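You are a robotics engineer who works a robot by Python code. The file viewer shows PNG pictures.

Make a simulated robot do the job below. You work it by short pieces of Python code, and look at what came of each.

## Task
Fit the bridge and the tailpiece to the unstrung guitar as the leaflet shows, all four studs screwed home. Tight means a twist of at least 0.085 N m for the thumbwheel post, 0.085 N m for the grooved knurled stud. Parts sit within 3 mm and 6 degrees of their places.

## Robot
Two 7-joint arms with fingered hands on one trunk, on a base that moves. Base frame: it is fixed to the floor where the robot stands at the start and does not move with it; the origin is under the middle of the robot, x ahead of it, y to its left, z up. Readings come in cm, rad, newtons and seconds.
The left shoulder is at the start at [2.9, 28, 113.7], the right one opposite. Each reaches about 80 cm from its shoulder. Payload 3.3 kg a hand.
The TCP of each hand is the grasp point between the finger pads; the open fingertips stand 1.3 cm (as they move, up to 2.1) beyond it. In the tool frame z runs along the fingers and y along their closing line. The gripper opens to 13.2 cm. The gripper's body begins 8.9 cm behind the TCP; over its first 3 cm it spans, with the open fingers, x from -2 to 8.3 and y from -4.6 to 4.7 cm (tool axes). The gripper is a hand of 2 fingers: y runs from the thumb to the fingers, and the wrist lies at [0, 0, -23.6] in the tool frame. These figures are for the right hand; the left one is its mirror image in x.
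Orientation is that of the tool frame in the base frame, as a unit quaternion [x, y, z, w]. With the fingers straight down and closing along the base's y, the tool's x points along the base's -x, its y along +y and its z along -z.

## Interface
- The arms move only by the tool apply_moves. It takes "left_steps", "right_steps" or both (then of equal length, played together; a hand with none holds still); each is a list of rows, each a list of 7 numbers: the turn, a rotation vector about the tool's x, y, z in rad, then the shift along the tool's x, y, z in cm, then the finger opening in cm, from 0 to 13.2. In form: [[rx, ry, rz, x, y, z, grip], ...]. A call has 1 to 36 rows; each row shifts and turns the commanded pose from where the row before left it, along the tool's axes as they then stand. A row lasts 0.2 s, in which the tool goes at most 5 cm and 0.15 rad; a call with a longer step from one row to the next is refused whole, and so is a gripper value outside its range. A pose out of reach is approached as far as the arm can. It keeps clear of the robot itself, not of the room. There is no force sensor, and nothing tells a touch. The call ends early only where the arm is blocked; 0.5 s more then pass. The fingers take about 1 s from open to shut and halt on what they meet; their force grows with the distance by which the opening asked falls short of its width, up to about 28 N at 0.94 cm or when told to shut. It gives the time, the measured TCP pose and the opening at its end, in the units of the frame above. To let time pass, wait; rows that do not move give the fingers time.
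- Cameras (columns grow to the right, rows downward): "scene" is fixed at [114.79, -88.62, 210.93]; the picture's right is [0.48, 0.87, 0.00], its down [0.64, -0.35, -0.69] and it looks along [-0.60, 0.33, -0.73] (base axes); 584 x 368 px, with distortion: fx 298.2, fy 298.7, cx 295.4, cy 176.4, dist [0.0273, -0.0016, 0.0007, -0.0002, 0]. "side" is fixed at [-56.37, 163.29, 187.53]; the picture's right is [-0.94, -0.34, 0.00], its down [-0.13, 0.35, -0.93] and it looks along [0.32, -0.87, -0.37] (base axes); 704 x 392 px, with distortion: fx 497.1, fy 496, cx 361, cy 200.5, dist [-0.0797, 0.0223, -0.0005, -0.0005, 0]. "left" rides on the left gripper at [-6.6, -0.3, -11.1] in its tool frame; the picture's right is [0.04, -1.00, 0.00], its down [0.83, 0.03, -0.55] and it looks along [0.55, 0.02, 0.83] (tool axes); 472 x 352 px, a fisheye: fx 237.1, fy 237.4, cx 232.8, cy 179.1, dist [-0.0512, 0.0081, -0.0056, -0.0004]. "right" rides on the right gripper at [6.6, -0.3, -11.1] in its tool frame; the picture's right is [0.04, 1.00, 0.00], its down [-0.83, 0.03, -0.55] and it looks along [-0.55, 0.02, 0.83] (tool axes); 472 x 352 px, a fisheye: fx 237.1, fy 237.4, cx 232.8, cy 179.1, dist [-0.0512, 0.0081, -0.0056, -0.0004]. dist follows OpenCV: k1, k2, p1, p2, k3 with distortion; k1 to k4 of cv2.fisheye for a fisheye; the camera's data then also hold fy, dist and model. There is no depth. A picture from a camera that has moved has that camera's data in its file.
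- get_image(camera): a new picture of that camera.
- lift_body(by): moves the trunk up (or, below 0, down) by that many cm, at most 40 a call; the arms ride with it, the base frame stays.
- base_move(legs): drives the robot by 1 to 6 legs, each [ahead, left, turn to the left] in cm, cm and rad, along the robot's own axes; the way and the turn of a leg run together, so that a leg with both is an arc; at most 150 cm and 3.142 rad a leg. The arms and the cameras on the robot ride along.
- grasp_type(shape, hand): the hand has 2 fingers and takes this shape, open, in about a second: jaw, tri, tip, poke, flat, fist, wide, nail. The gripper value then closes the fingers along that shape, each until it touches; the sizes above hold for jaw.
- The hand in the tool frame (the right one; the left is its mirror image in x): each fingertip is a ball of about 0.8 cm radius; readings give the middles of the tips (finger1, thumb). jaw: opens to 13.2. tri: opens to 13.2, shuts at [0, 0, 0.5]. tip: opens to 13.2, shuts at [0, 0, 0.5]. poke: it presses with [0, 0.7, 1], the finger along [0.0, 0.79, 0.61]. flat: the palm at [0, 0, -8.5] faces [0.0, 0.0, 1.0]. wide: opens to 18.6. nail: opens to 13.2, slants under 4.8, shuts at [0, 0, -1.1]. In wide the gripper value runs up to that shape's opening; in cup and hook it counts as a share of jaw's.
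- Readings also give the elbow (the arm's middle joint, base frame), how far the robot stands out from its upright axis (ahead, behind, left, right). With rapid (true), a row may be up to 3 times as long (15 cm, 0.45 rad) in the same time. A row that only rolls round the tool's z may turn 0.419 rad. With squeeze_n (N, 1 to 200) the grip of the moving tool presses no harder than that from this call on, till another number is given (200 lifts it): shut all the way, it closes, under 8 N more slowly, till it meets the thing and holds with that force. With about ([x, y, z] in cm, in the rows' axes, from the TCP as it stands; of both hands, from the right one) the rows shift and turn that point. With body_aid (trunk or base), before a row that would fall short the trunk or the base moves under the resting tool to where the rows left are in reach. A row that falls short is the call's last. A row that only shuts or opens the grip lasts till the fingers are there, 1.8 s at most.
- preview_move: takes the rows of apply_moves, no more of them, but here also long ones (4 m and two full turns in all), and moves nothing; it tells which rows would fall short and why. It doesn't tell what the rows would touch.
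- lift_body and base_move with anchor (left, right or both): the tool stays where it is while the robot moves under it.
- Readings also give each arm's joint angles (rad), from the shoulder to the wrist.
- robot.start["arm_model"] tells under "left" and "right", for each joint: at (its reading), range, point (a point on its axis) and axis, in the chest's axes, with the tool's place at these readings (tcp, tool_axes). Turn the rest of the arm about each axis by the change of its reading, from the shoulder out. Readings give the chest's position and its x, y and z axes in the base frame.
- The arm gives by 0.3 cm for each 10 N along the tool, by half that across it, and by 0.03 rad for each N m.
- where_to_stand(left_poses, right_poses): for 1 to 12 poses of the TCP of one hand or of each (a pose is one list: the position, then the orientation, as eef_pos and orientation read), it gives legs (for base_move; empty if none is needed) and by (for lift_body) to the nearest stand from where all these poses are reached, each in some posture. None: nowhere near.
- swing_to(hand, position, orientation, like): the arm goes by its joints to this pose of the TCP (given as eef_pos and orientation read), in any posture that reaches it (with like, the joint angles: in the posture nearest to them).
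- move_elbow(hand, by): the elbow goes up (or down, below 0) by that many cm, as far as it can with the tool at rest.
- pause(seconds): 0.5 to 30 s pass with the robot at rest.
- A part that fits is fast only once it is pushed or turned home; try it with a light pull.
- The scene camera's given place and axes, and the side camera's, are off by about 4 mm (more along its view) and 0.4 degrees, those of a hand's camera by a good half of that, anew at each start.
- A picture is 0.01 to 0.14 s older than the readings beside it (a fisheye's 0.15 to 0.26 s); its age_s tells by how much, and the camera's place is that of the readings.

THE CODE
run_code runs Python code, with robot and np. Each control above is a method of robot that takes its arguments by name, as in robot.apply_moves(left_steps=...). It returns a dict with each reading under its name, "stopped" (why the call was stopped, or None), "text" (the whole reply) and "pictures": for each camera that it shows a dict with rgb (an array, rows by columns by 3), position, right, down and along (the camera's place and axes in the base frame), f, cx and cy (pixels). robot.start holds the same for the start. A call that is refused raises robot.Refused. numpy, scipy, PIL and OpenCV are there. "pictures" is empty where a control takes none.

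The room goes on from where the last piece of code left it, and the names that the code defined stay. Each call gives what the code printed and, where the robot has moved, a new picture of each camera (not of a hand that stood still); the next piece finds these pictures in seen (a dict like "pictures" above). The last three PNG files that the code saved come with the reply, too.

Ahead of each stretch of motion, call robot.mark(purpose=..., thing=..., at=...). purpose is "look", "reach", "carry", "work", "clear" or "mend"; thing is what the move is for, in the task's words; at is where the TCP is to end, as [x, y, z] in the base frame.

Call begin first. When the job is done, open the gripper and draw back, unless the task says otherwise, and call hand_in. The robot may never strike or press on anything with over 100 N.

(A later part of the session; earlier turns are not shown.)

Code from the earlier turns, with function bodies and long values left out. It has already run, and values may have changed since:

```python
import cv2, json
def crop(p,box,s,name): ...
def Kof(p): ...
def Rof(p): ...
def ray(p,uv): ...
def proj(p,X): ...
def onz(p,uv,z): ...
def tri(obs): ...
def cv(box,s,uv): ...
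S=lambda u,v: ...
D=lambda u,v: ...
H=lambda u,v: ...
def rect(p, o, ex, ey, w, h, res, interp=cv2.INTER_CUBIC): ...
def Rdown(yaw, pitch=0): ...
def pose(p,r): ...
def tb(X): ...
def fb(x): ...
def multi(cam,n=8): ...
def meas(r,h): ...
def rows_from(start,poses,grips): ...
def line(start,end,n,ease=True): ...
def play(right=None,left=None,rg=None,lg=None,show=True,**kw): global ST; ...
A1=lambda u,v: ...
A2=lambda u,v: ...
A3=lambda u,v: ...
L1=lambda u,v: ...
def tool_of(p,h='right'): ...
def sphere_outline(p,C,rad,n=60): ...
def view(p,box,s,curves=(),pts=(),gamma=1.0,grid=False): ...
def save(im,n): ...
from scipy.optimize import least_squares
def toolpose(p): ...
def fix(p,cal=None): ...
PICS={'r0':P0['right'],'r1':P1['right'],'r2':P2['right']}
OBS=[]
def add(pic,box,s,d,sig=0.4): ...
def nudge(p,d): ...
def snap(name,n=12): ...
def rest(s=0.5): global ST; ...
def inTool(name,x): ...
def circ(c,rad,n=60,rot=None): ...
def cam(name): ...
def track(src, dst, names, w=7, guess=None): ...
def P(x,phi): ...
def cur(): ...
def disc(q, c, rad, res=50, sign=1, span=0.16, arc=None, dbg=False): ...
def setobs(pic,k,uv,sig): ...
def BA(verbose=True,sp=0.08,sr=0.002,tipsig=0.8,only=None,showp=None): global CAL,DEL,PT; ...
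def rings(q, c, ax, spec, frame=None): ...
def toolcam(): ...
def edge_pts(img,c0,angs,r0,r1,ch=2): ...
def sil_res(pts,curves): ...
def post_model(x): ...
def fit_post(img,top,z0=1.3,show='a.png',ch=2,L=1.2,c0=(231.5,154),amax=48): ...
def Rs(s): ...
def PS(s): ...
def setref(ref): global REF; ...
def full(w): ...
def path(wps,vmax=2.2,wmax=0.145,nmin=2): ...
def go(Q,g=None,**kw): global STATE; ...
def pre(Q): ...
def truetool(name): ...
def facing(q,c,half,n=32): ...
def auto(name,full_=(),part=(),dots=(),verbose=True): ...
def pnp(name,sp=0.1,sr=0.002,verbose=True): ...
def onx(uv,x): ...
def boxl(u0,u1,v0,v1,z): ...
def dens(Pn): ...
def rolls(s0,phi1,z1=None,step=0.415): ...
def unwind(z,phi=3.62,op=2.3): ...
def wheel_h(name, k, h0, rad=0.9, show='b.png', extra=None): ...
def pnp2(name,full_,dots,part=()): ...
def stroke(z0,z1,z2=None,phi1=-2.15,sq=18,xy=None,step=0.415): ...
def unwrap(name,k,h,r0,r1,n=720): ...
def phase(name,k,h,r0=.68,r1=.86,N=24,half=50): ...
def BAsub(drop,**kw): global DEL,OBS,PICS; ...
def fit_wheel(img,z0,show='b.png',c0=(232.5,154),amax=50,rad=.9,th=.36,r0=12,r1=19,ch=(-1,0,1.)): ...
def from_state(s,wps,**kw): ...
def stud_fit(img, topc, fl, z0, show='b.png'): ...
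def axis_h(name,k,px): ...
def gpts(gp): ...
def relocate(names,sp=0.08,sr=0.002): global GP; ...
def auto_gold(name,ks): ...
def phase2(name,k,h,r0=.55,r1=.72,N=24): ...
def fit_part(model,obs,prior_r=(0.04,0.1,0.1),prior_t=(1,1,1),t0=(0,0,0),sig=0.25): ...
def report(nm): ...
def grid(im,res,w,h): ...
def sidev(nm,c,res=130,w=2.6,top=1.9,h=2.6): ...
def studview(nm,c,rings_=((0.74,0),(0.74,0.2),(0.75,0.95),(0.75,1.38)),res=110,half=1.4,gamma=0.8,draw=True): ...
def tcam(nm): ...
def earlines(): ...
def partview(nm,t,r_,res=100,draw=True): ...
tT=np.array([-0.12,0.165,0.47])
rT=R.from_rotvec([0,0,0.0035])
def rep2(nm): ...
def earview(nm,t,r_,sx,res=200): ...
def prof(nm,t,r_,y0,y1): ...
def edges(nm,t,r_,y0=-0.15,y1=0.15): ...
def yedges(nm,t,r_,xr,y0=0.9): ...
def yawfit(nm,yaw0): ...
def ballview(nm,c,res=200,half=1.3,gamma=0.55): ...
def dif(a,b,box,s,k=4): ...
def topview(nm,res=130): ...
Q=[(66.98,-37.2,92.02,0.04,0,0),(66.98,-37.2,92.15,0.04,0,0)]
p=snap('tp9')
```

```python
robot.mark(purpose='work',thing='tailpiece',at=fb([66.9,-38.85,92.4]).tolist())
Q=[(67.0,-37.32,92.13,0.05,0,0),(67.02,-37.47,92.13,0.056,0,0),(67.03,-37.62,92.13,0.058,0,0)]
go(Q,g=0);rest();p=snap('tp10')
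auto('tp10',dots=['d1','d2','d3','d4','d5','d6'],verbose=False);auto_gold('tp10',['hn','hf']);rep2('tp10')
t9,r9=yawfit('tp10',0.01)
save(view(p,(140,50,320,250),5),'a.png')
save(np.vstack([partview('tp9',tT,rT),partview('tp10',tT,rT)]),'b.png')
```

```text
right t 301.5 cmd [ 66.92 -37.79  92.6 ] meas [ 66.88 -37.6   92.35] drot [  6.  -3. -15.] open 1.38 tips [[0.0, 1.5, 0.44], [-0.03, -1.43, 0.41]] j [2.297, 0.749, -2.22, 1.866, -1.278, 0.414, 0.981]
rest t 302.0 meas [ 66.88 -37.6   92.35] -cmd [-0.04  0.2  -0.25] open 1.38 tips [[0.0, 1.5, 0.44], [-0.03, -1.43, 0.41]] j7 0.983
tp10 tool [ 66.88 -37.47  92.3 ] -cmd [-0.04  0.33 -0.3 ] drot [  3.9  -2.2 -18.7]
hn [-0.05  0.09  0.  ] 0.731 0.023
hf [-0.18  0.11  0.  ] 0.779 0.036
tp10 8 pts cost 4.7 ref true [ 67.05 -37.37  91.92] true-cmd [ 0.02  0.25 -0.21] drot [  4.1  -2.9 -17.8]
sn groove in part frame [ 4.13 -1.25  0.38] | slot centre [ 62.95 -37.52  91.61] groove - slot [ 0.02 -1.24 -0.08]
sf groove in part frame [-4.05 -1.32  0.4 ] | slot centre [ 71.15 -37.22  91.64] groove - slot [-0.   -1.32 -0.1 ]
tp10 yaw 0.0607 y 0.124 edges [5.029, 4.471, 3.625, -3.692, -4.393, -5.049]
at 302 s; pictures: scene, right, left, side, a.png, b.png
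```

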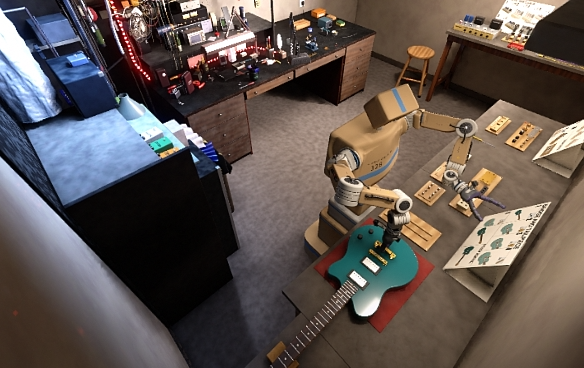

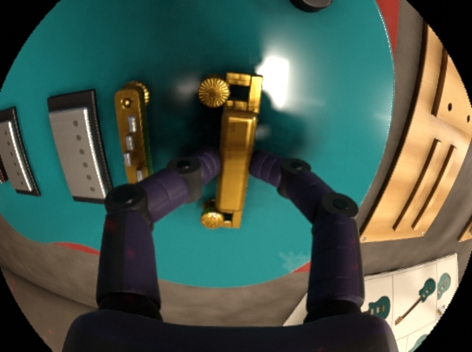

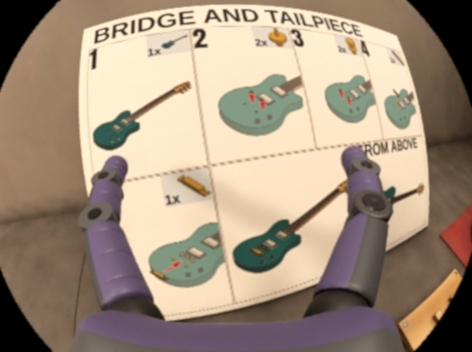

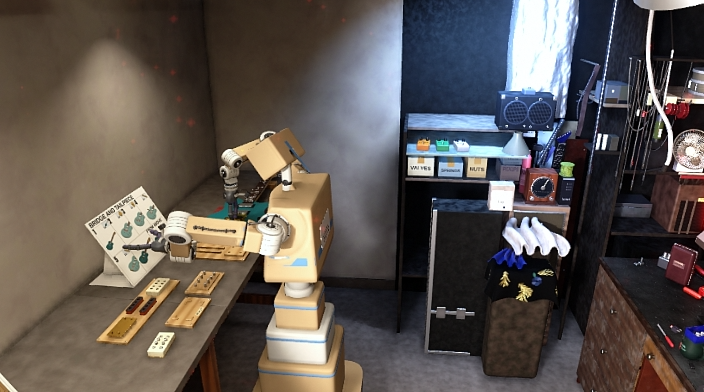

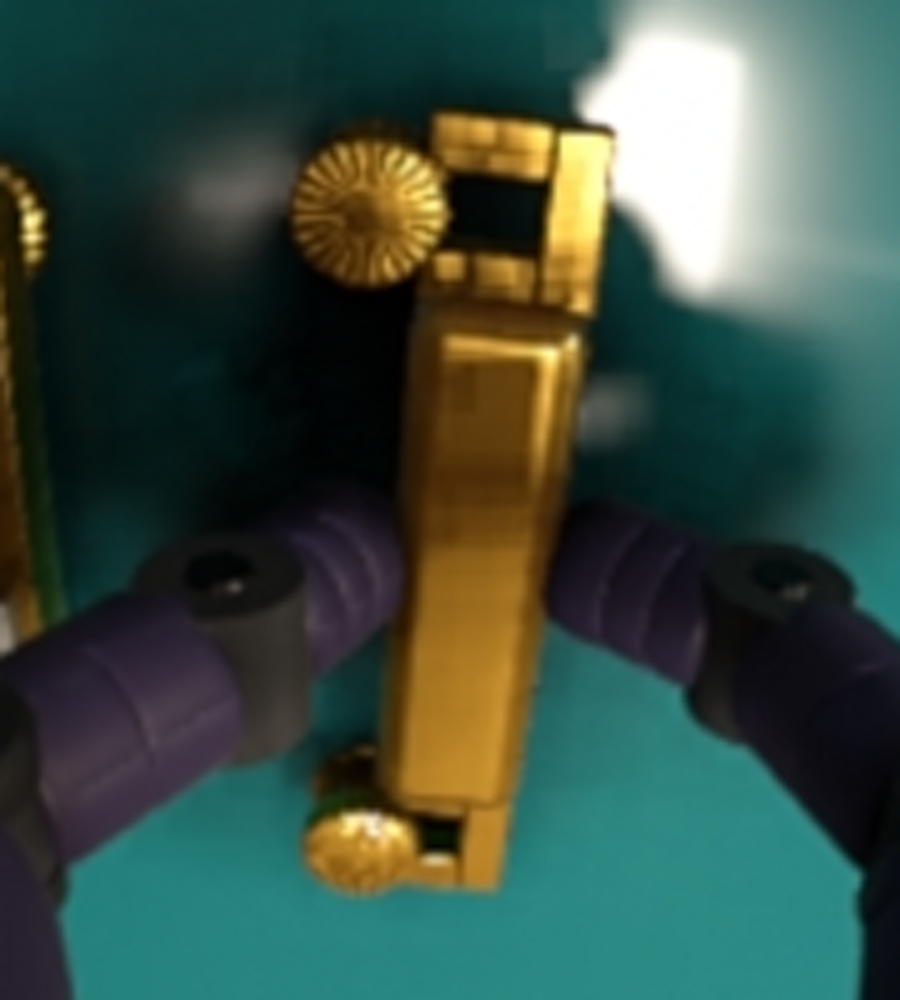

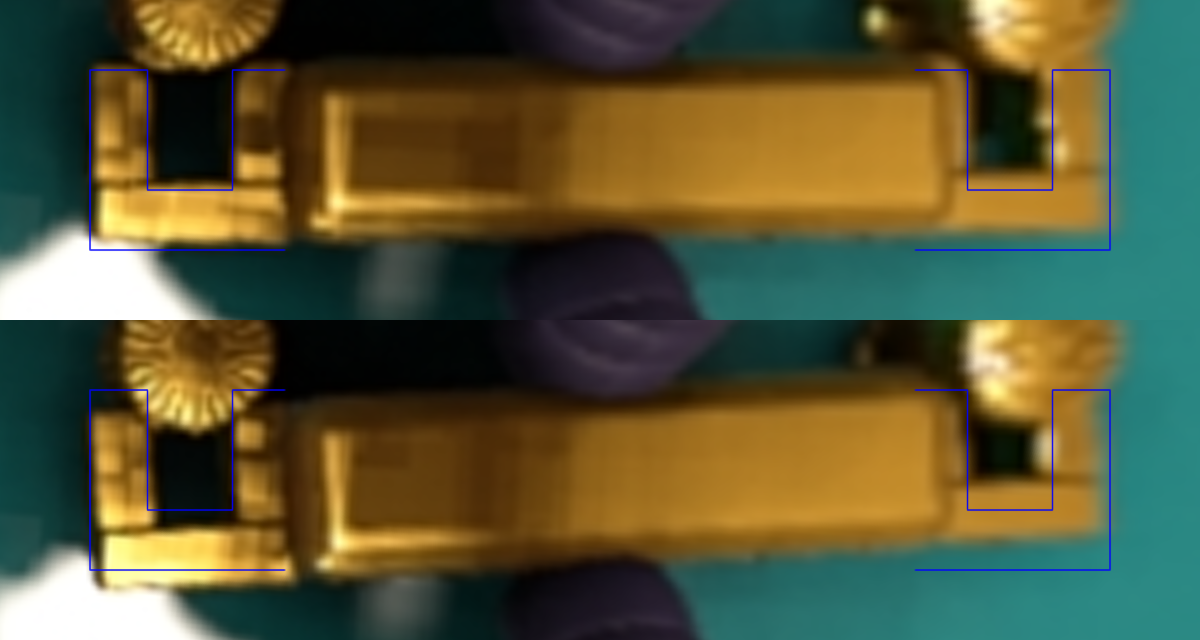

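```python
def headfit(nm,k):
    q=cam(nm);img=q['rgb'].astype(float)
    qq=dict(q);qq['rgb']=np.repeat(np.clip(128+img[...,0]-img[...,2],0,255).astype(np.uint8)[...,None],3,2)
    return disc(qq,PT[k],0.75,sign=-1,arc=facing(q,PT[k],np.radians(105),40)+np.pi,span=0.14)
for nm in ('x4','x5','x6','b3','b4','b6','b7','tp3','tp4','tp9'):
    s=nm+' cam '+str(tb(cam(nm)['position']))
    for k in ('hn','hf'):
        px,c,r2,e=headfit(nm,k);s+=f" | {k} {np.round(c-PT[k],3)[:2]} r {r2:.3f} e {e:.3f}"
    print(s,sorted(k for p,k,_,_ in OBS if p==nm))
use=[nm for nm in ('x4','x5','x6','b3','b4','b6','b7','tp3','tp4','tp8','tp9')]
def bundle(use):
    data=[(dict(PICS[nm],_tool=toolpose(PICS[nm])),[(k,uv,s) for p,k,uv,s in OBS if p==nm and k in PT]) for nm in use]
    def f(x):
        P=dict(PT);P['hn']=x[:3];P['hf']=x[3:6];out=[]
        for i,(b,ob) in enumerate(data):
            d=x[6+6*i:12+6*i];q=fix(nudge(b,d))
            out+=[d[:3]/0.1,d[3:]/0.002,((proj(q,fb(np.array([P[k] for k,_,_ in ob])))-np.array([o[1] for o in ob]))/np.array([o[2] for o in ob])[:,None]).ravel()]
        return np.concatenate(out)
    s=least_squares(f,np.r_[PT['hn'],PT['hf'],np.zeros(6*len(use))],x_scale='jac');sd=np.sqrt(np.diag(np.linalg.inv(s.jac.T@s.jac)))
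    print('hn',s.x[:3],sd[:3],'hf',s.x[3:6],sd[3:6],s.cost)
bundle(use)
rg=((0.74,0),(0.74,0.15),(0.75,1.03),(0.75,1.38))
save(np.hstack([studview(nm,PT['sn'],res=110,rings_=rg,gamma=0.6) for nm in ('x5','x6','b4','b7')]),'a.png')
```

```text
x4 cam [ 57.15 -35.81 103.5 ] | hn [ 0.12 -0.05] r 0.656 e 0.018 | hf [0.04 0.  ] r 0.734 e 0.011 ['d1', 'd2', 'd3', 'd4', 'hf', 'wf']
x5 cam [ 58.69 -33.84 103.47] | hn [ 0.16 -0.14] r 0.603 e 0.023 | hf [-0.21 -0.07] r 0.920 e 0.077 ['d1', 'd2', 'd3', 'd4', 'd5', 'd6', 'wf']
x6 cam [ 60.99 -32.65 103.5 ] | hn [ 0.1  -0.23] r 0.598 e 0.029 | hf [0.09 0.03] r 0.691 e 0.065 ['d1', 'd2', 'd3', 'd4', 'd5', 'd6']
b3 cam [ 60.64 -41.52 106.08] | hn [-0.03 -0.03] r 0.774 e 0.034 | hf [0.05 0.01] r 0.718 e 0.010 ['d2', 'd3', 'd4', 'd5', 'd6', 'hf', 'hn', 'ring_n', 'wn']
b4 cam [ 60.53 -43.47 105.  ] | hn [ 0. -0.] r 0.750 e 0.008 | hf [ 0.31 -0.05] r 0.494 e 0.065 ['d3', 'd4', 'd5', 'd6', 'hn']
b6 cam [ 60.63 -43.51 103.4 ] | hn [-0.01  0.  ] r 0.749 e 0.009 | hf [ 0.1  -0.01] r 0.687 e 0.026 ['d4', 'd5', 'd6', 'hn']
b7 cam [ 60.6  -43.5  103.28] | hn [-0.01 -0.  ] r 0.751 e 0.007 | hf [ 0.08 -0.01] r 0.694 e 0.017 ['d4', 'd5', 'd6', 'hn']
tp3 cam [ 60.61 -37.16 104.14] | hn [-0.01  0.01] r 0.753 e 0.012 | hf [ 0.01 -0.02] r 0.743 e 0.010 ['d1', 'd2', 'd3', 'd4', 'd5', 'd6', 'hf', 'hn']
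tp4 cam [ 60.35 -37.44 103.46] | hn [-0.    0.01] r 0.741 e 0.014 | hf [ 0.01 -0.01] r 0.733 e 0.010 ['d1', 'd2', 'd3', 'd4', 'd5', 'd6', 'hf', 'hn']
tp9 cam [ 60.31 -37.63 103.51] | hn [0. 0.] r 0.746 e 0.011 | hf [-0.01  0.02] r 0.765 e 0.049 ['d1', 'd2', 'd3', 'd4', 'd5', 'd6', 'hn']
hn [ 62.96 -38.74  92.28] [0.02 0.01 0.06] hf [ 71.18 -38.52  92.3 ] [0.07 0.02 0.08] 36.21611930650655
at 302 s; pictures: a.png
```

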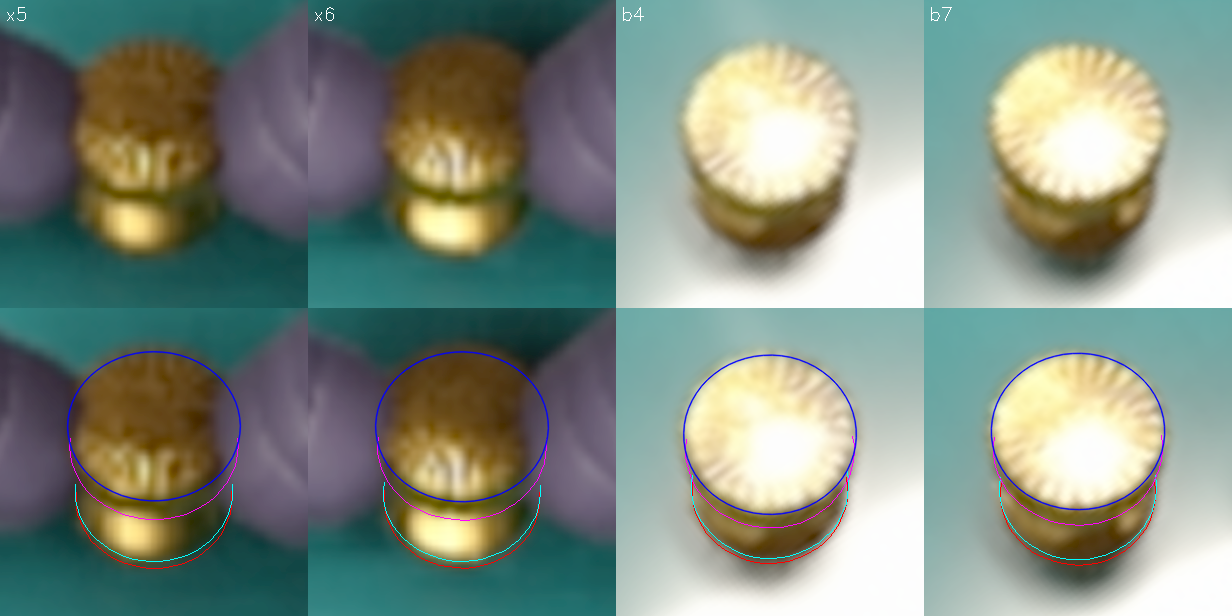

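```python
robot.mark(purpose='mend',thing='tailpiece',at=fb([66.9,-37.2,92.35]).tolist())
Q=[(67.02,-37.42,92.13,0.056,0,-0.002),(67.01,-37.2,92.1,0.054,0,-0.012),(67.01,-37.17,92.05,0.054,0,-0.028)]
go(Q,g=0);rest();p=snap('tp11')
auto('tp11',dots=['d1','d2','d3','d4','d5','d6'],verbose=False);auto_gold('tp11',['hn','hf']);rep2('tp11')
t9,r9=yawfit('tp11',0.01)
save(view(p,(140,50,320,250),5),'a.png')
save(np.vstack([partview('tp9',tT,rT),partview('tp11',tT,rT)]),'b.png')
```

```text
right t 303.0 cmd [ 66.89 -37.34  92.52] meas [ 66.78 -37.37  92.4 ] drot [ -4.  -4. -11.] open 1.38 tips [[0.0, 1.5, 0.44], [-0.03, -1.43, 0.41]] j [2.299, 0.756, -2.206, 1.911, -1.271, 0.375, 1.023]
rest t 303.5 meas [ 66.79 -37.35  92.4 ] -cmd [-0.1  -0.   -0.12] open 1.35 tips [[0.0, 1.5, 0.44], [-0.03, -1.43, 0.41]] j7 1.023
tp11 tool [ 66.9  -37.23  92.3 ] -cmd [ 0.01  0.12 -0.21] drot [ -3.6  -2.3 -11.4]
hn [ 0.01 -0.06  0.  ] 0.748 0.015
hf [-0.01 -0.11  0.  ] 0.711 0.026
tp11 8 pts cost 4.1 ref true [ 67.01 -36.98  91.87] true-cmd [-0.    0.19 -0.18] drot [ -4.1  -2.5 -10. ]
sn groove in part frame [ 4.12 -1.62  0.22] | slot centre [ 62.92 -37.14  91.44] groove - slot [ 0.05 -1.62  0.08]
sf groove in part frame [-4.06 -1.73  0.47] | slot centre [ 71.11 -36.81  91.69] groove - slot [ 0.03 -1.73 -0.16]
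tp11 yaw 0.0195 y 0.12 edges [5.051, 4.491, 3.638, -3.69, -4.471, -5.076]
at 303 s; pictures: scene, right, side, a.png, b.png
```

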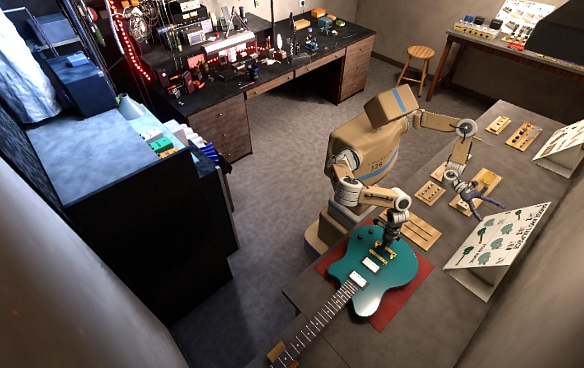

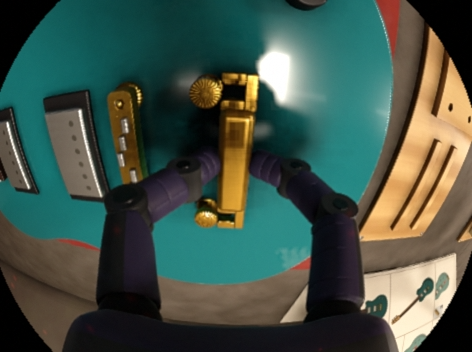

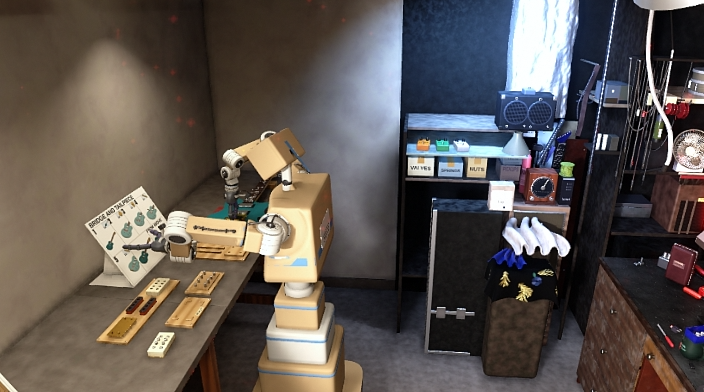

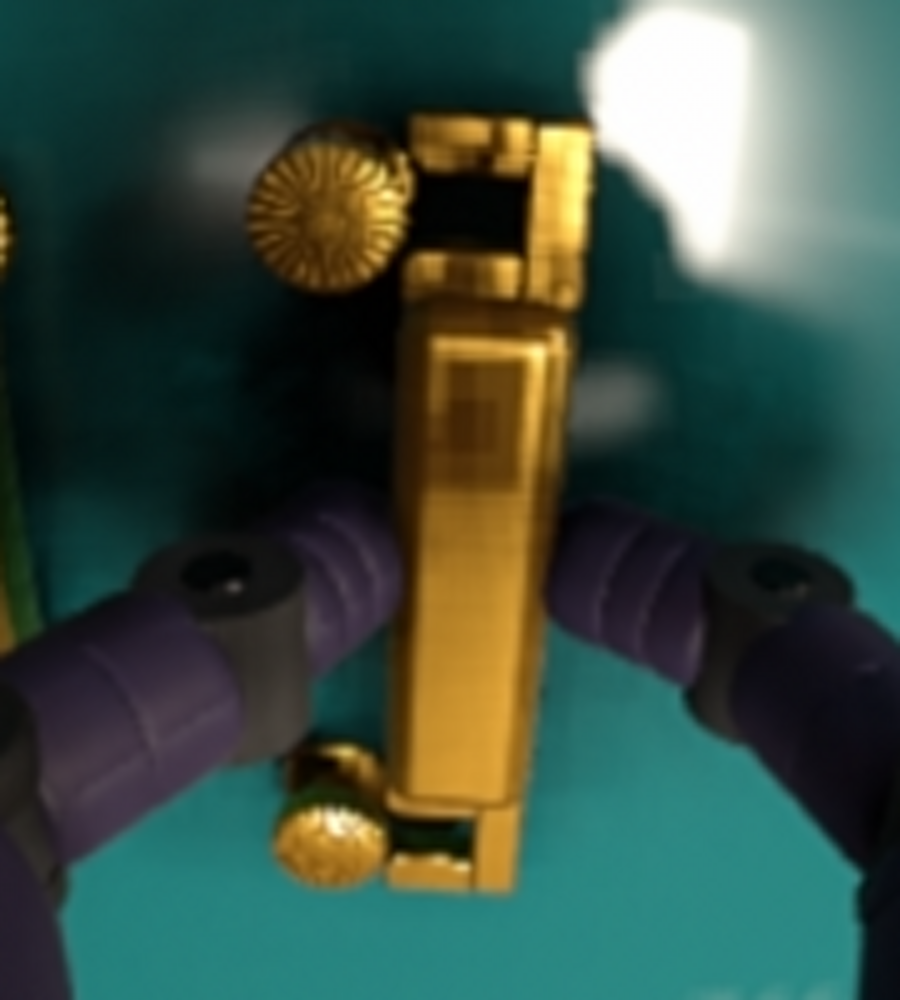

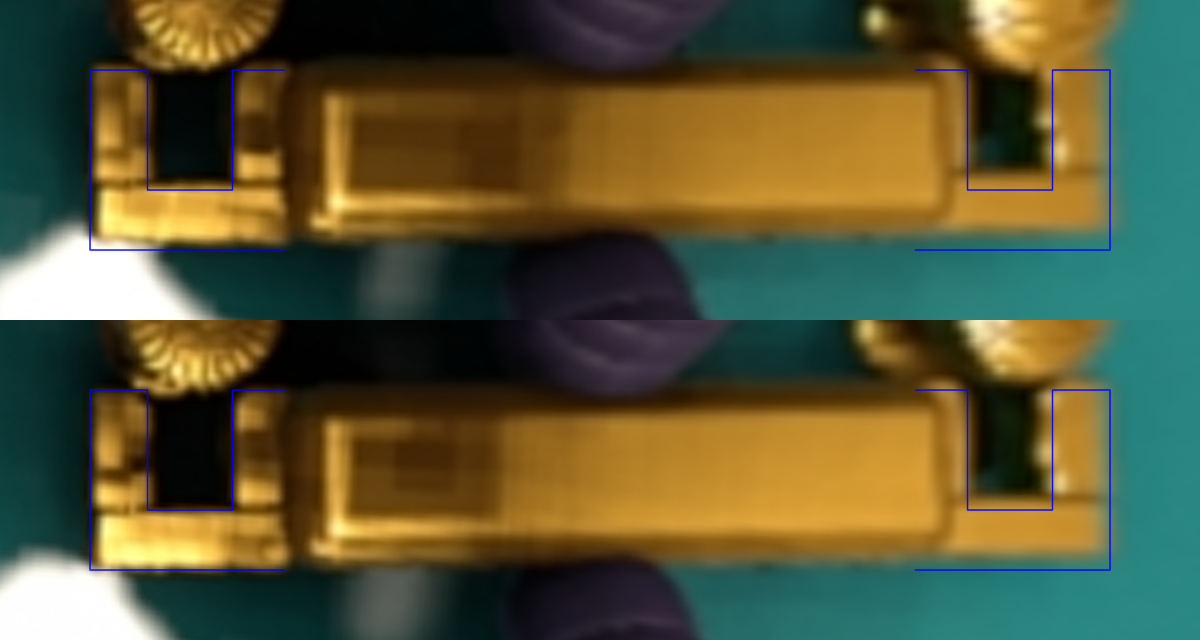

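```python
robot.mark(purpose='work',thing='tailpiece',at=fb([66.9,-38.85,92.35]).tolist())
Q=[(67.0,-37.3,92.03,0.062,0,-0.028),(67.01,-37.45,92.03,0.066,0,-0.028),(67.02,-37.62,92.03,0.066,0,-0.026)]
go(Q,g=0);rest();p=snap('tp12')
auto('tp12',dots=['d1','d2','d3','d4','d5','d6'],verbose=False);auto_gold('tp12',['hn','hf']);rep2('tp12')
t9,r9=yawfit('tp12',0.01)
save(view(p,(140,50,320,250),5),'a.png')
save(np.vstack([partview('tp11',tT,rT),partview('tp12',tT,rT)]),'b.png')
```

```text
right t 304.5 cmd [ 66.9  -37.79  92.5 ] meas [ 66.77 -37.63  92.32] drot [ -2.  -2. -11.] open 1.34 tips [[0.02, 1.57, 0.45], [0.01, -1.37, 0.51]] j [2.302, 0.766, -2.211, 1.906, -1.274, 0.377, 0.993]
rest t 305.0 meas [ 66.78 -37.61  92.33] -cmd [-0.12  0.18 -0.17] open 1.34 tips [[0.02, 1.57, 0.45], [0.01, -1.37, 0.51]] j7 0.991
tp12 tool [ 66.74 -37.71  92.28] -cmd [-0.16  0.08 -0.22] drot [ -2.8  -1.9 -10.6]
hn [-0.1  -0.15  0.  ] 0.74 0.039
hf [-0.16 -0.14  0.  ] 0.743 0.04
tp12 8 pts cost 3.4 ref true [ 66.96 -37.38  91.87] true-cmd [-0.06  0.24 -0.16] drot [ -2.6  -2.  -10.7]
sn groove in part frame [ 4.06 -1.17  0.23] | slot centre [ 62.87 -37.6   91.45] groove - slot [ 0.1  -1.17  0.07]
sf groove in part frame [-4.11 -1.37  0.45] | slot centre [ 71.06 -37.17  91.68] groove - slot [ 0.09 -1.37 -0.15]
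tp12 yaw -0.0146 y 0.174 edges [5.077, 4.502, 3.668, -3.69, -4.468, -5.078]
at 305 s; pictures: scene, right, side, a.png, b.png
```

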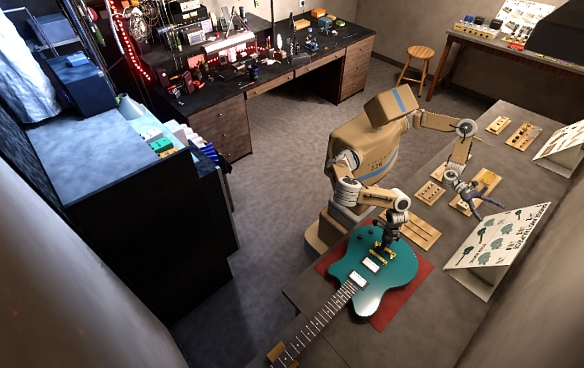

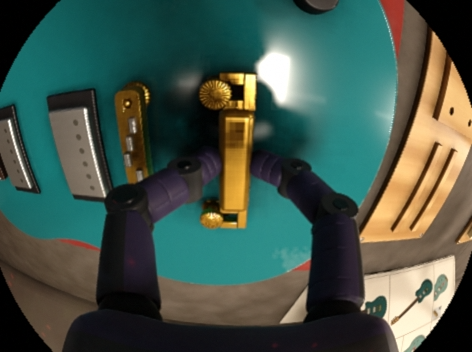

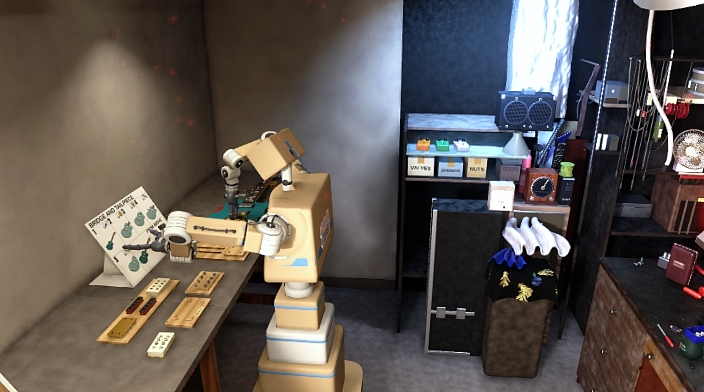

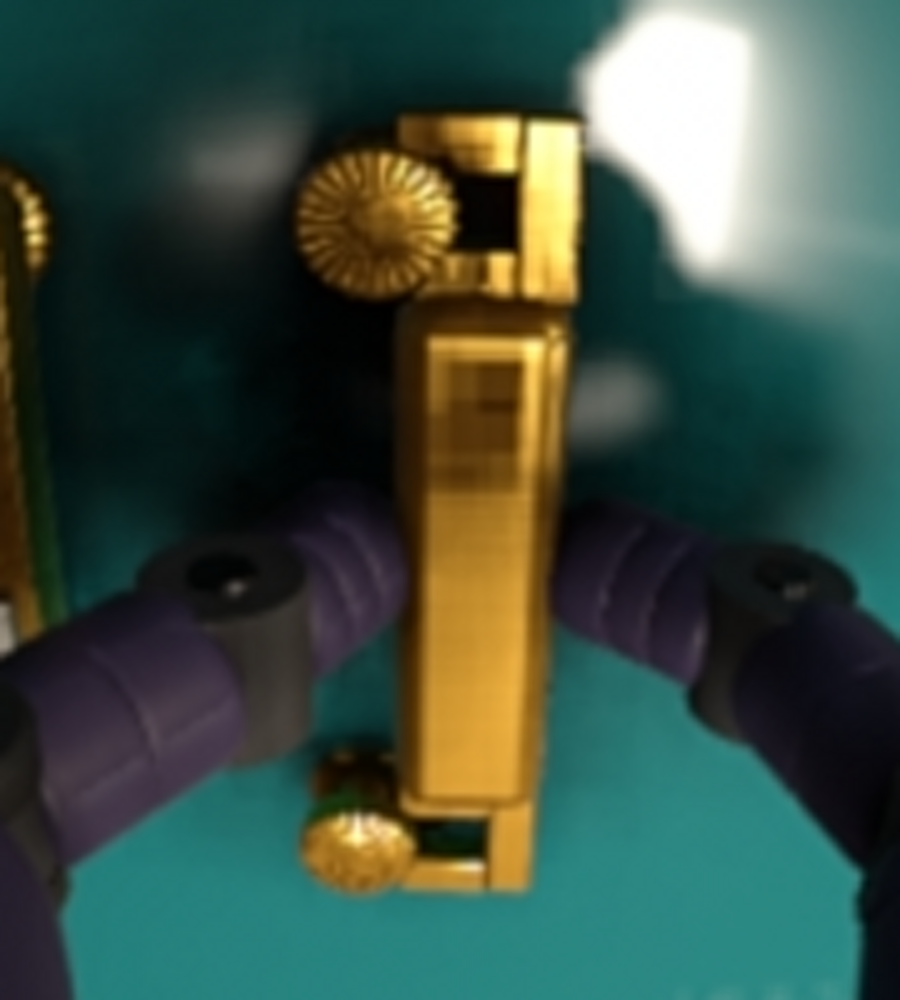

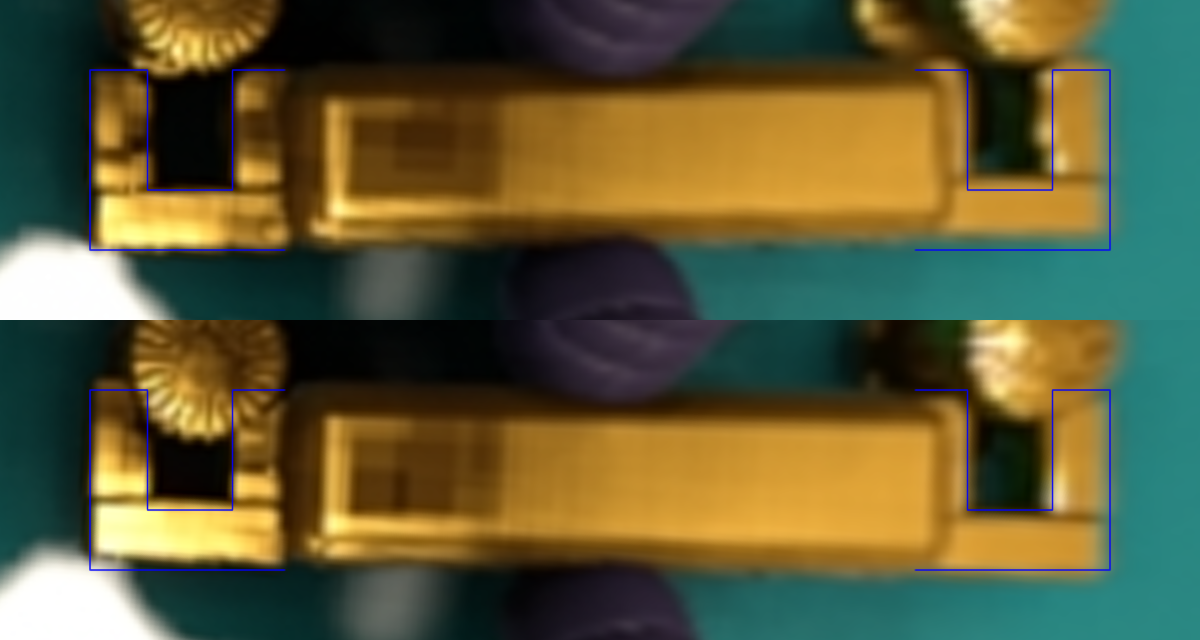

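```python
Q=[(67.03,-37.53,92.02,0.078,0,-0.024),(67.04,-37.53,91.98,0.078,0,-0.008),(67.04,-37.55,91.97,0.076,0,-0.007),(67.05,-37.66,91.98,0.06,0,-0.008),(67.06,-37.8,91.99,0.048,0,-0.008)]
go(Q,g=0);rest();p=snap('tp13')
auto('tp13',dots=['d1','d2','d3','d4','d5','d6'],verbose=False);auto_gold('tp13',['hn','hf']);rep2('tp13')
t9,r9=yawfit('tp13',0.01)
save(view(p,(140,50,320,250),5),'a.png')
save(np.vstack([partview('tp12',tT,rT),partview('tp13',tT,rT)]),'b.png')
```

```text
right t 306.2 cmd [ 66.94 -37.97  92.46] meas [ 66.77 -37.75  92.14] drot [ 3. -2. -5.] open 1.31 tips [[0.02, 1.57, 0.45], [0.03, -1.37, 0.44]] j [2.293, 0.757, -2.215, 1.874, -1.281, 0.398, 0.981]
rest t 306.7 meas [ 66.77 -37.75  92.14] -cmd [-0.17  0.22 -0.32] open 1.31 tips [[0.02, 1.57, 0.45], [0.03, -1.37, 0.44]] j7 0.981
tp13 tool [ 66.86 -37.7   92.23] -cmd [-0.09  0.27 -0.23] drot [ 3.3 -1.3 -5.7]
hn [-0.07 -0.03  0.  ] 0.747 0.027
hf [-0.11 -0.05  0.  ] 0.725 0.03
tp13 8 pts cost 3.3 ref true [ 67.02 -37.49  91.84] true-cmd [-0.04  0.31 -0.15] drot [ 2.7 -1.3 -4.6]
sn groove in part frame [ 4.1  -1.12  0.27] | slot centre [ 62.93 -37.65  91.5 ] groove - slot [ 0.04 -1.11  0.02]
sf groove in part frame [-4.07 -1.21  0.35] | slot centre [ 71.12 -37.32  91.58] groove - slot [ 0.02 -1.21 -0.05]
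tp13 yaw -0.0577 y 0.246 edges [5.085, 4.502, 3.667, -3.698, -4.479, -5.097]
at 307 s; pictures: scene, side, a.png, b.png
```

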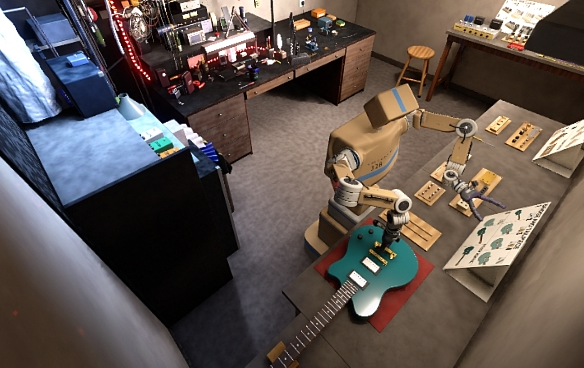

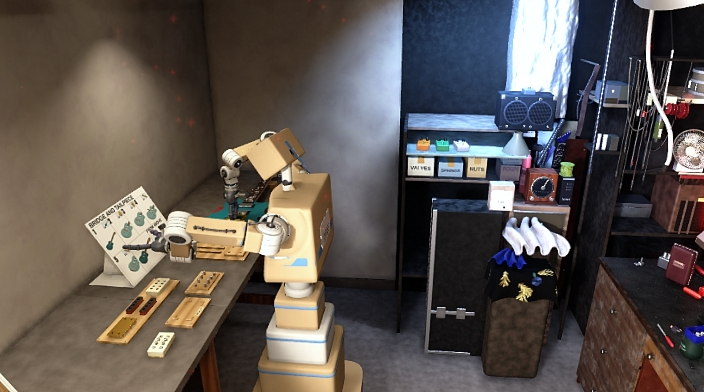

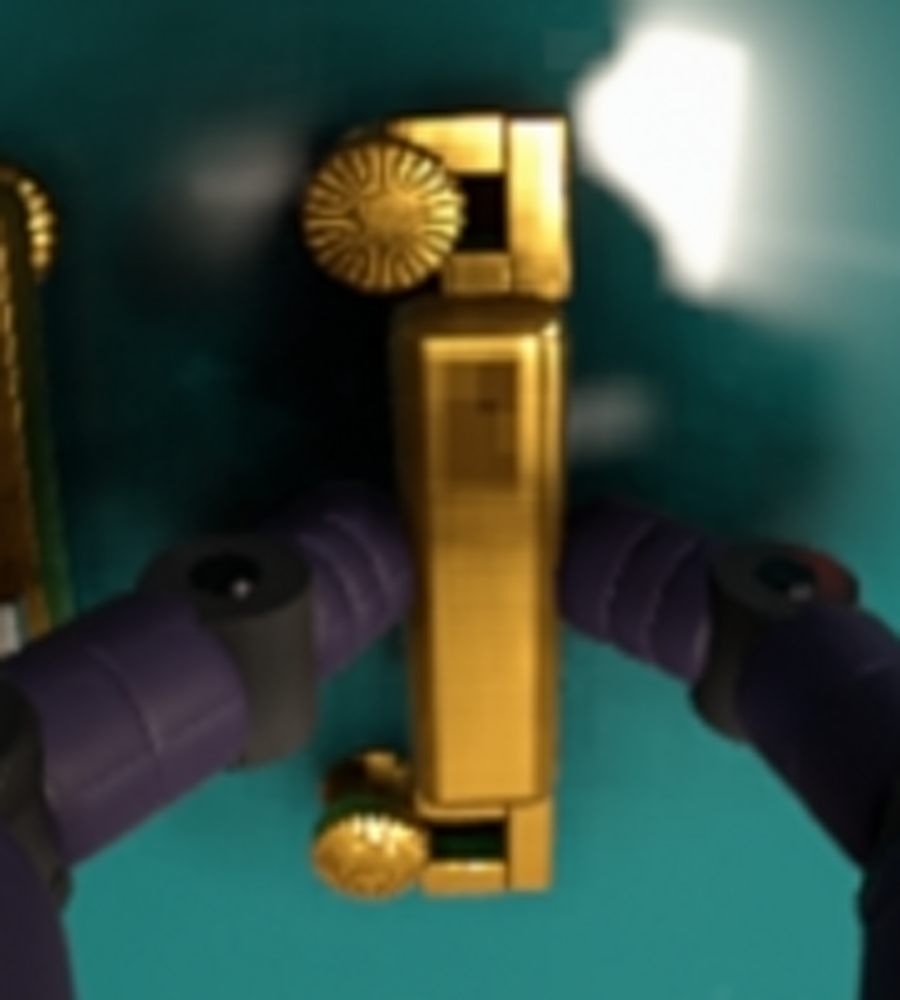

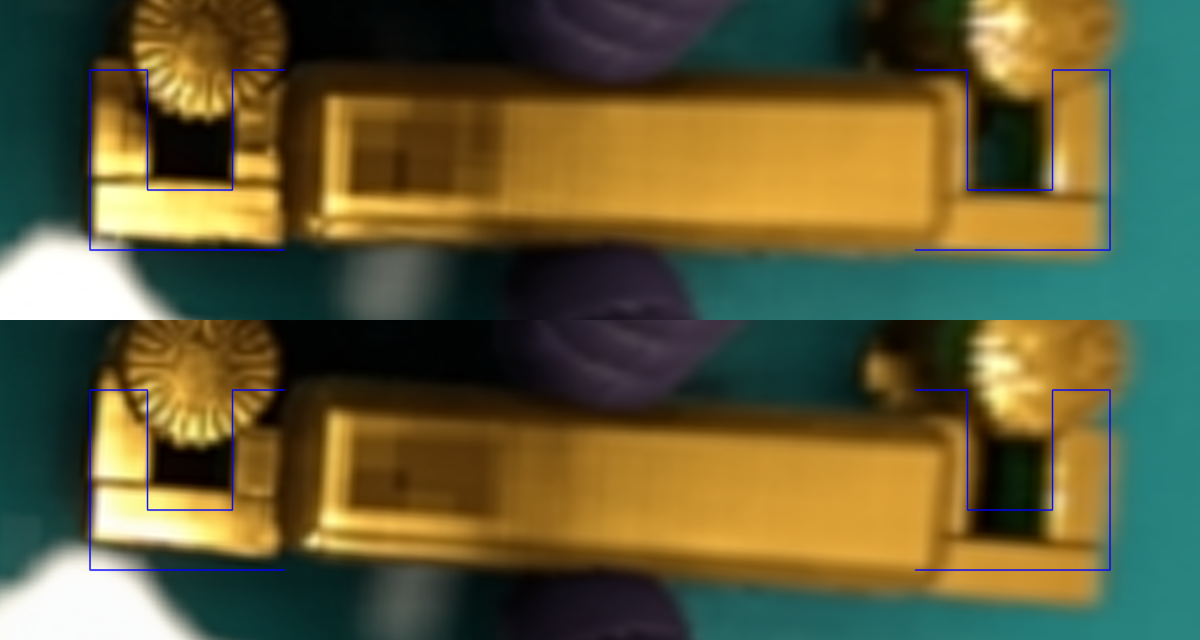

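```python
Q=[(67.055,-37.71,91.98,0.09,0,-0.008),(67.05,-37.6,91.96,0.135,0,-0.004),(67.05,-37.6,91.95,0.138,0,0.014),(67.05,-37.6,91.95,0.11,0,0.014),(67.05,-37.6,91.95,0.07,0,0.014),(67.05,-37.64,91.96,0.035,0,0.012)]
go(Q,g=0);rest();p=snap('tp14')
auto('tp14',dots=['d1','d2','d3','d4','d5','d6'],verbose=False);auto_gold('tp14',['hn','hf']);rep2('tp14')
t9,r9=yawfit('tp14',0.0)
save(view(p,(140,50,320,250),5),'a.png')
save(np.vstack([partview('tp13',tT,rT),partview('tp14',tT,rT)]),'b.png')
```

```text
right t 308.3 cmd [ 66.94 -37.81  92.43] meas [ 66.8  -37.72  92.13] drot [  4.   2. -10.] open 1.31 tips [[0.02, 1.57, 0.45], [0.03, -1.37, 0.44]] j [2.288, 0.735, -2.231, 1.847, -1.276, 0.424, 0.988]
rest t 308.8 meas [ 66.8  -37.72  92.13] -cmd [-0.14  0.09 -0.3 ] open 1.31 tips [[0.02, 1.57, 0.45], [0.03, -1.37, 0.44]] j7 0.988
tp14 tool [ 66.92 -37.6   92.21] -cmd [-0.02  0.21 -0.22] drot [ 2.5 -1.3 -9.6]
hn [-0.    0.03  0.  ] 0.722 0.027
hf [-0.11  0.06  0.  ] 0.764 0.048
tp14 7 pts cost 3.1 ref true [ 67.03 -37.45  91.83] true-cmd [-0.02  0.19 -0.13] drot [ 1.9 -1.4 -8.5]
sn groove in part frame [ 4.08 -1.23  0.35] | slot centre [ 62.93 -37.54  91.58] groove - slot [ 0.04 -1.22 -0.05]
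sf groove in part frame [-4.09 -1.19  0.26] | slot centre [ 71.12 -37.35  91.49] groove - slot [ 0.02 -1.19  0.04]
tp14 yaw 0.001 y 0.206 edges [5.06, 4.508, 3.734, -3.733, -4.477, -5.147]
at 309 s; pictures: scene, left, side, a.png, b.png
```

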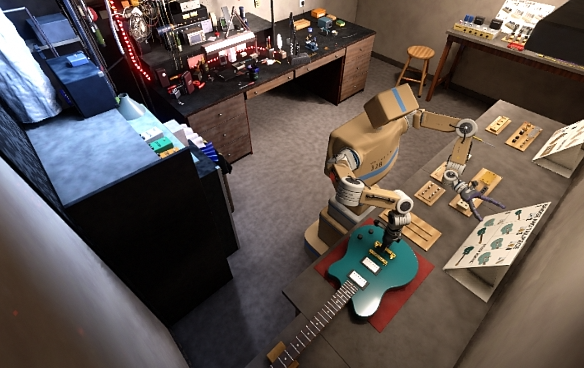

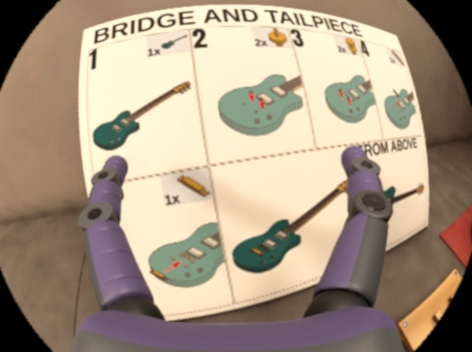

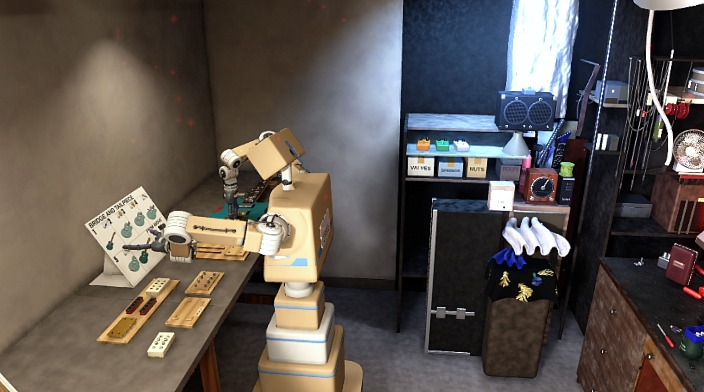

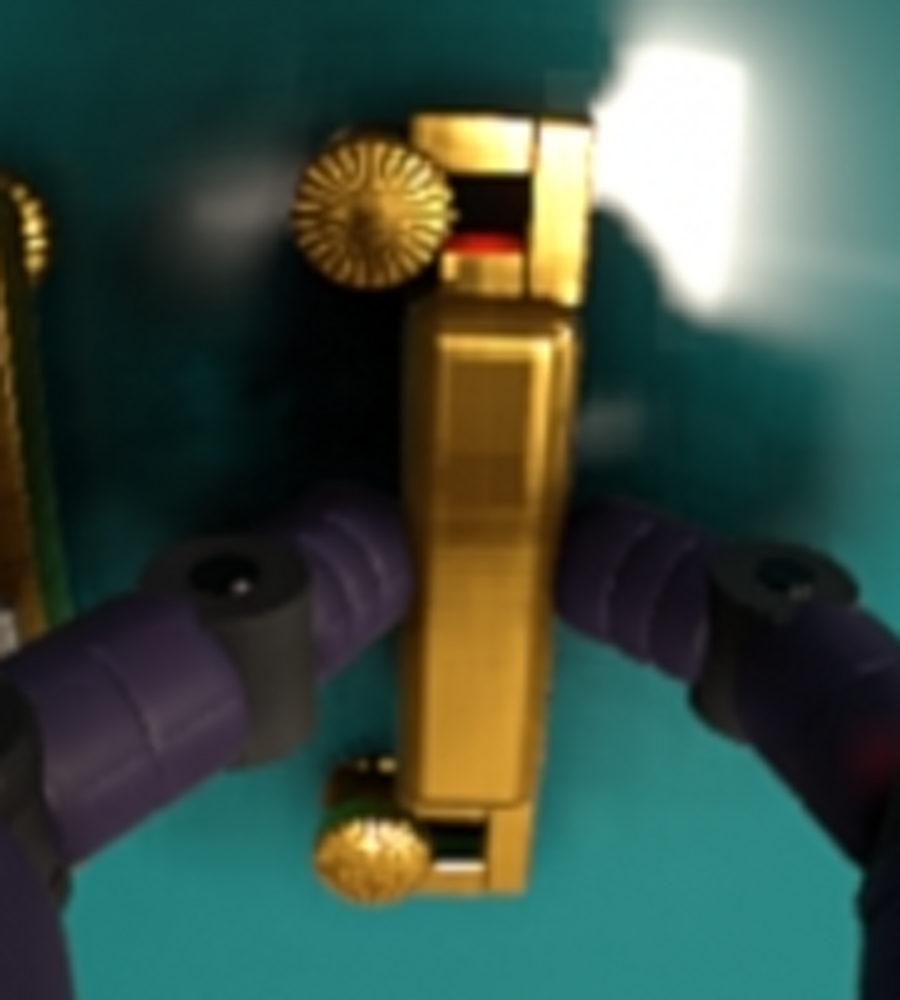

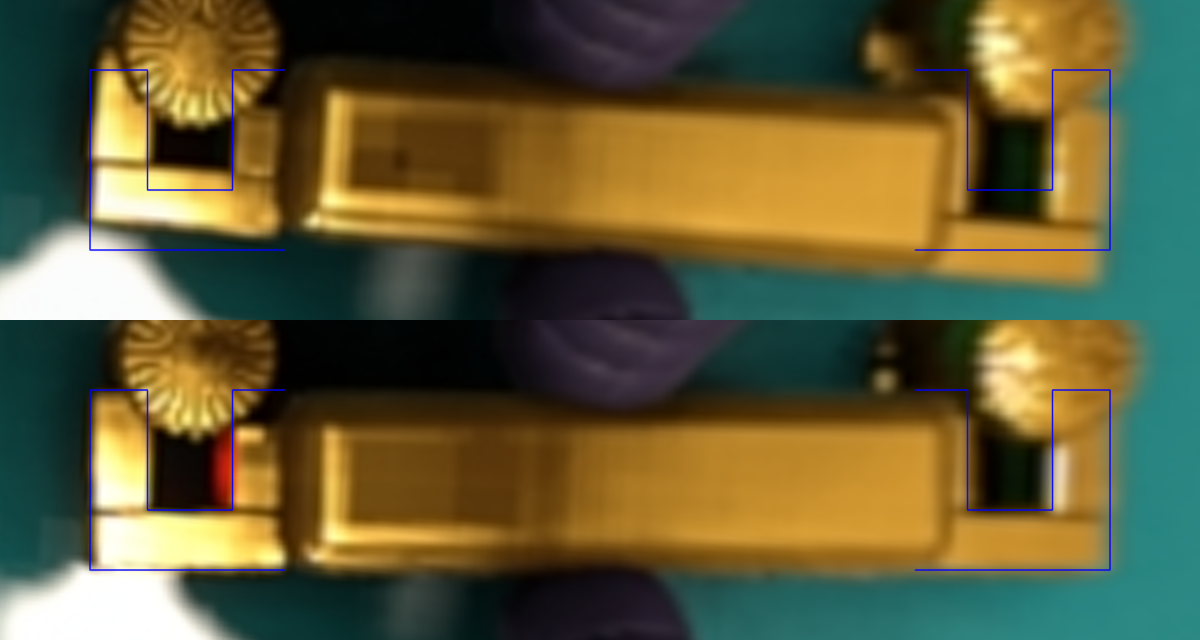

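```python
Q=[(67.055+0.03*d,-37.64-d,91.99,0.038,0,0.004) for d in (0.15,0.35,0.57,0.79,0.98,1.12)]
go(Q,g=0);rest();p=snap('tp15')
auto('tp15',dots=['d1','d2','d3','d4','d5','d6'],verbose=False);auto_gold('tp15',['hn','hf']);rep2('tp15')
t9,r9=yawfit('tp15',0.0)
save(view(p,(140,50,320,250),5),'a.png')
save(np.vstack([partview('tp14',tT,rT),partview('tp15',tT,rT)]),'b.png')
```

```text
right t 310.2 cmd [ 66.98 -38.93  92.46] meas [ 66.93 -38.8   92.27] drot [  4.  -2. -13.] open 1.31 tips [[0.02, 1.57, 0.45], [0.03, -1.37, 0.44]] j [2.3, 0.766, -2.241, 1.848, -1.283, 0.412, 0.956]
rest t 310.7 meas [ 66.93 -38.8   92.28] -cmd [-0.04  0.13 -0.18] open 1.31 tips [[0.02, 1.57, 0.45], [0.03, -1.37, 0.44]] j7 0.956
tp15 tool [ 66.89 -38.76  92.27] -cmd [-0.09  0.17 -0.19] drot [  3.   -4.6 -12.8]
hn [-0.18  0.1   0.  ] 0.904 0.073
hf [-0.26  0.03  0.  ] 0.869 0.06
tp15 5 pts cost 1.6 ref true [ 67.06 -38.51  91.91] true-cmd [-0.03  0.25 -0.08] drot [  2.7  -4.9 -12.5]
sn groove in part frame [ 4.09 -0.16  0.38] | slot centre [ 62.96 -38.6   91.6 ] groove - slot [ 0.01 -0.16 -0.08]
sf groove in part frame [-4.09 -0.11  0.38] | slot centre [ 71.15 -38.42  91.61] groove - slot [-0.01 -0.11 -0.08]
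code121:22: RuntimeWarning: invalid value encountered in scalar divide
  m=np.abs(xs-x0)<0.2;w=np.clip(sg*G[m],0,None);w=np.where(w>0.4*w.max(),w,0);out.append((xs[m]*w).sum()/w.sum())
tp15 yaw 0.0036 y 0.204 edges [5.079, 4.635, nan, -3.551, nan, -5.185]
at 311 s; pictures: scene, right, side, a.png, b.png
```

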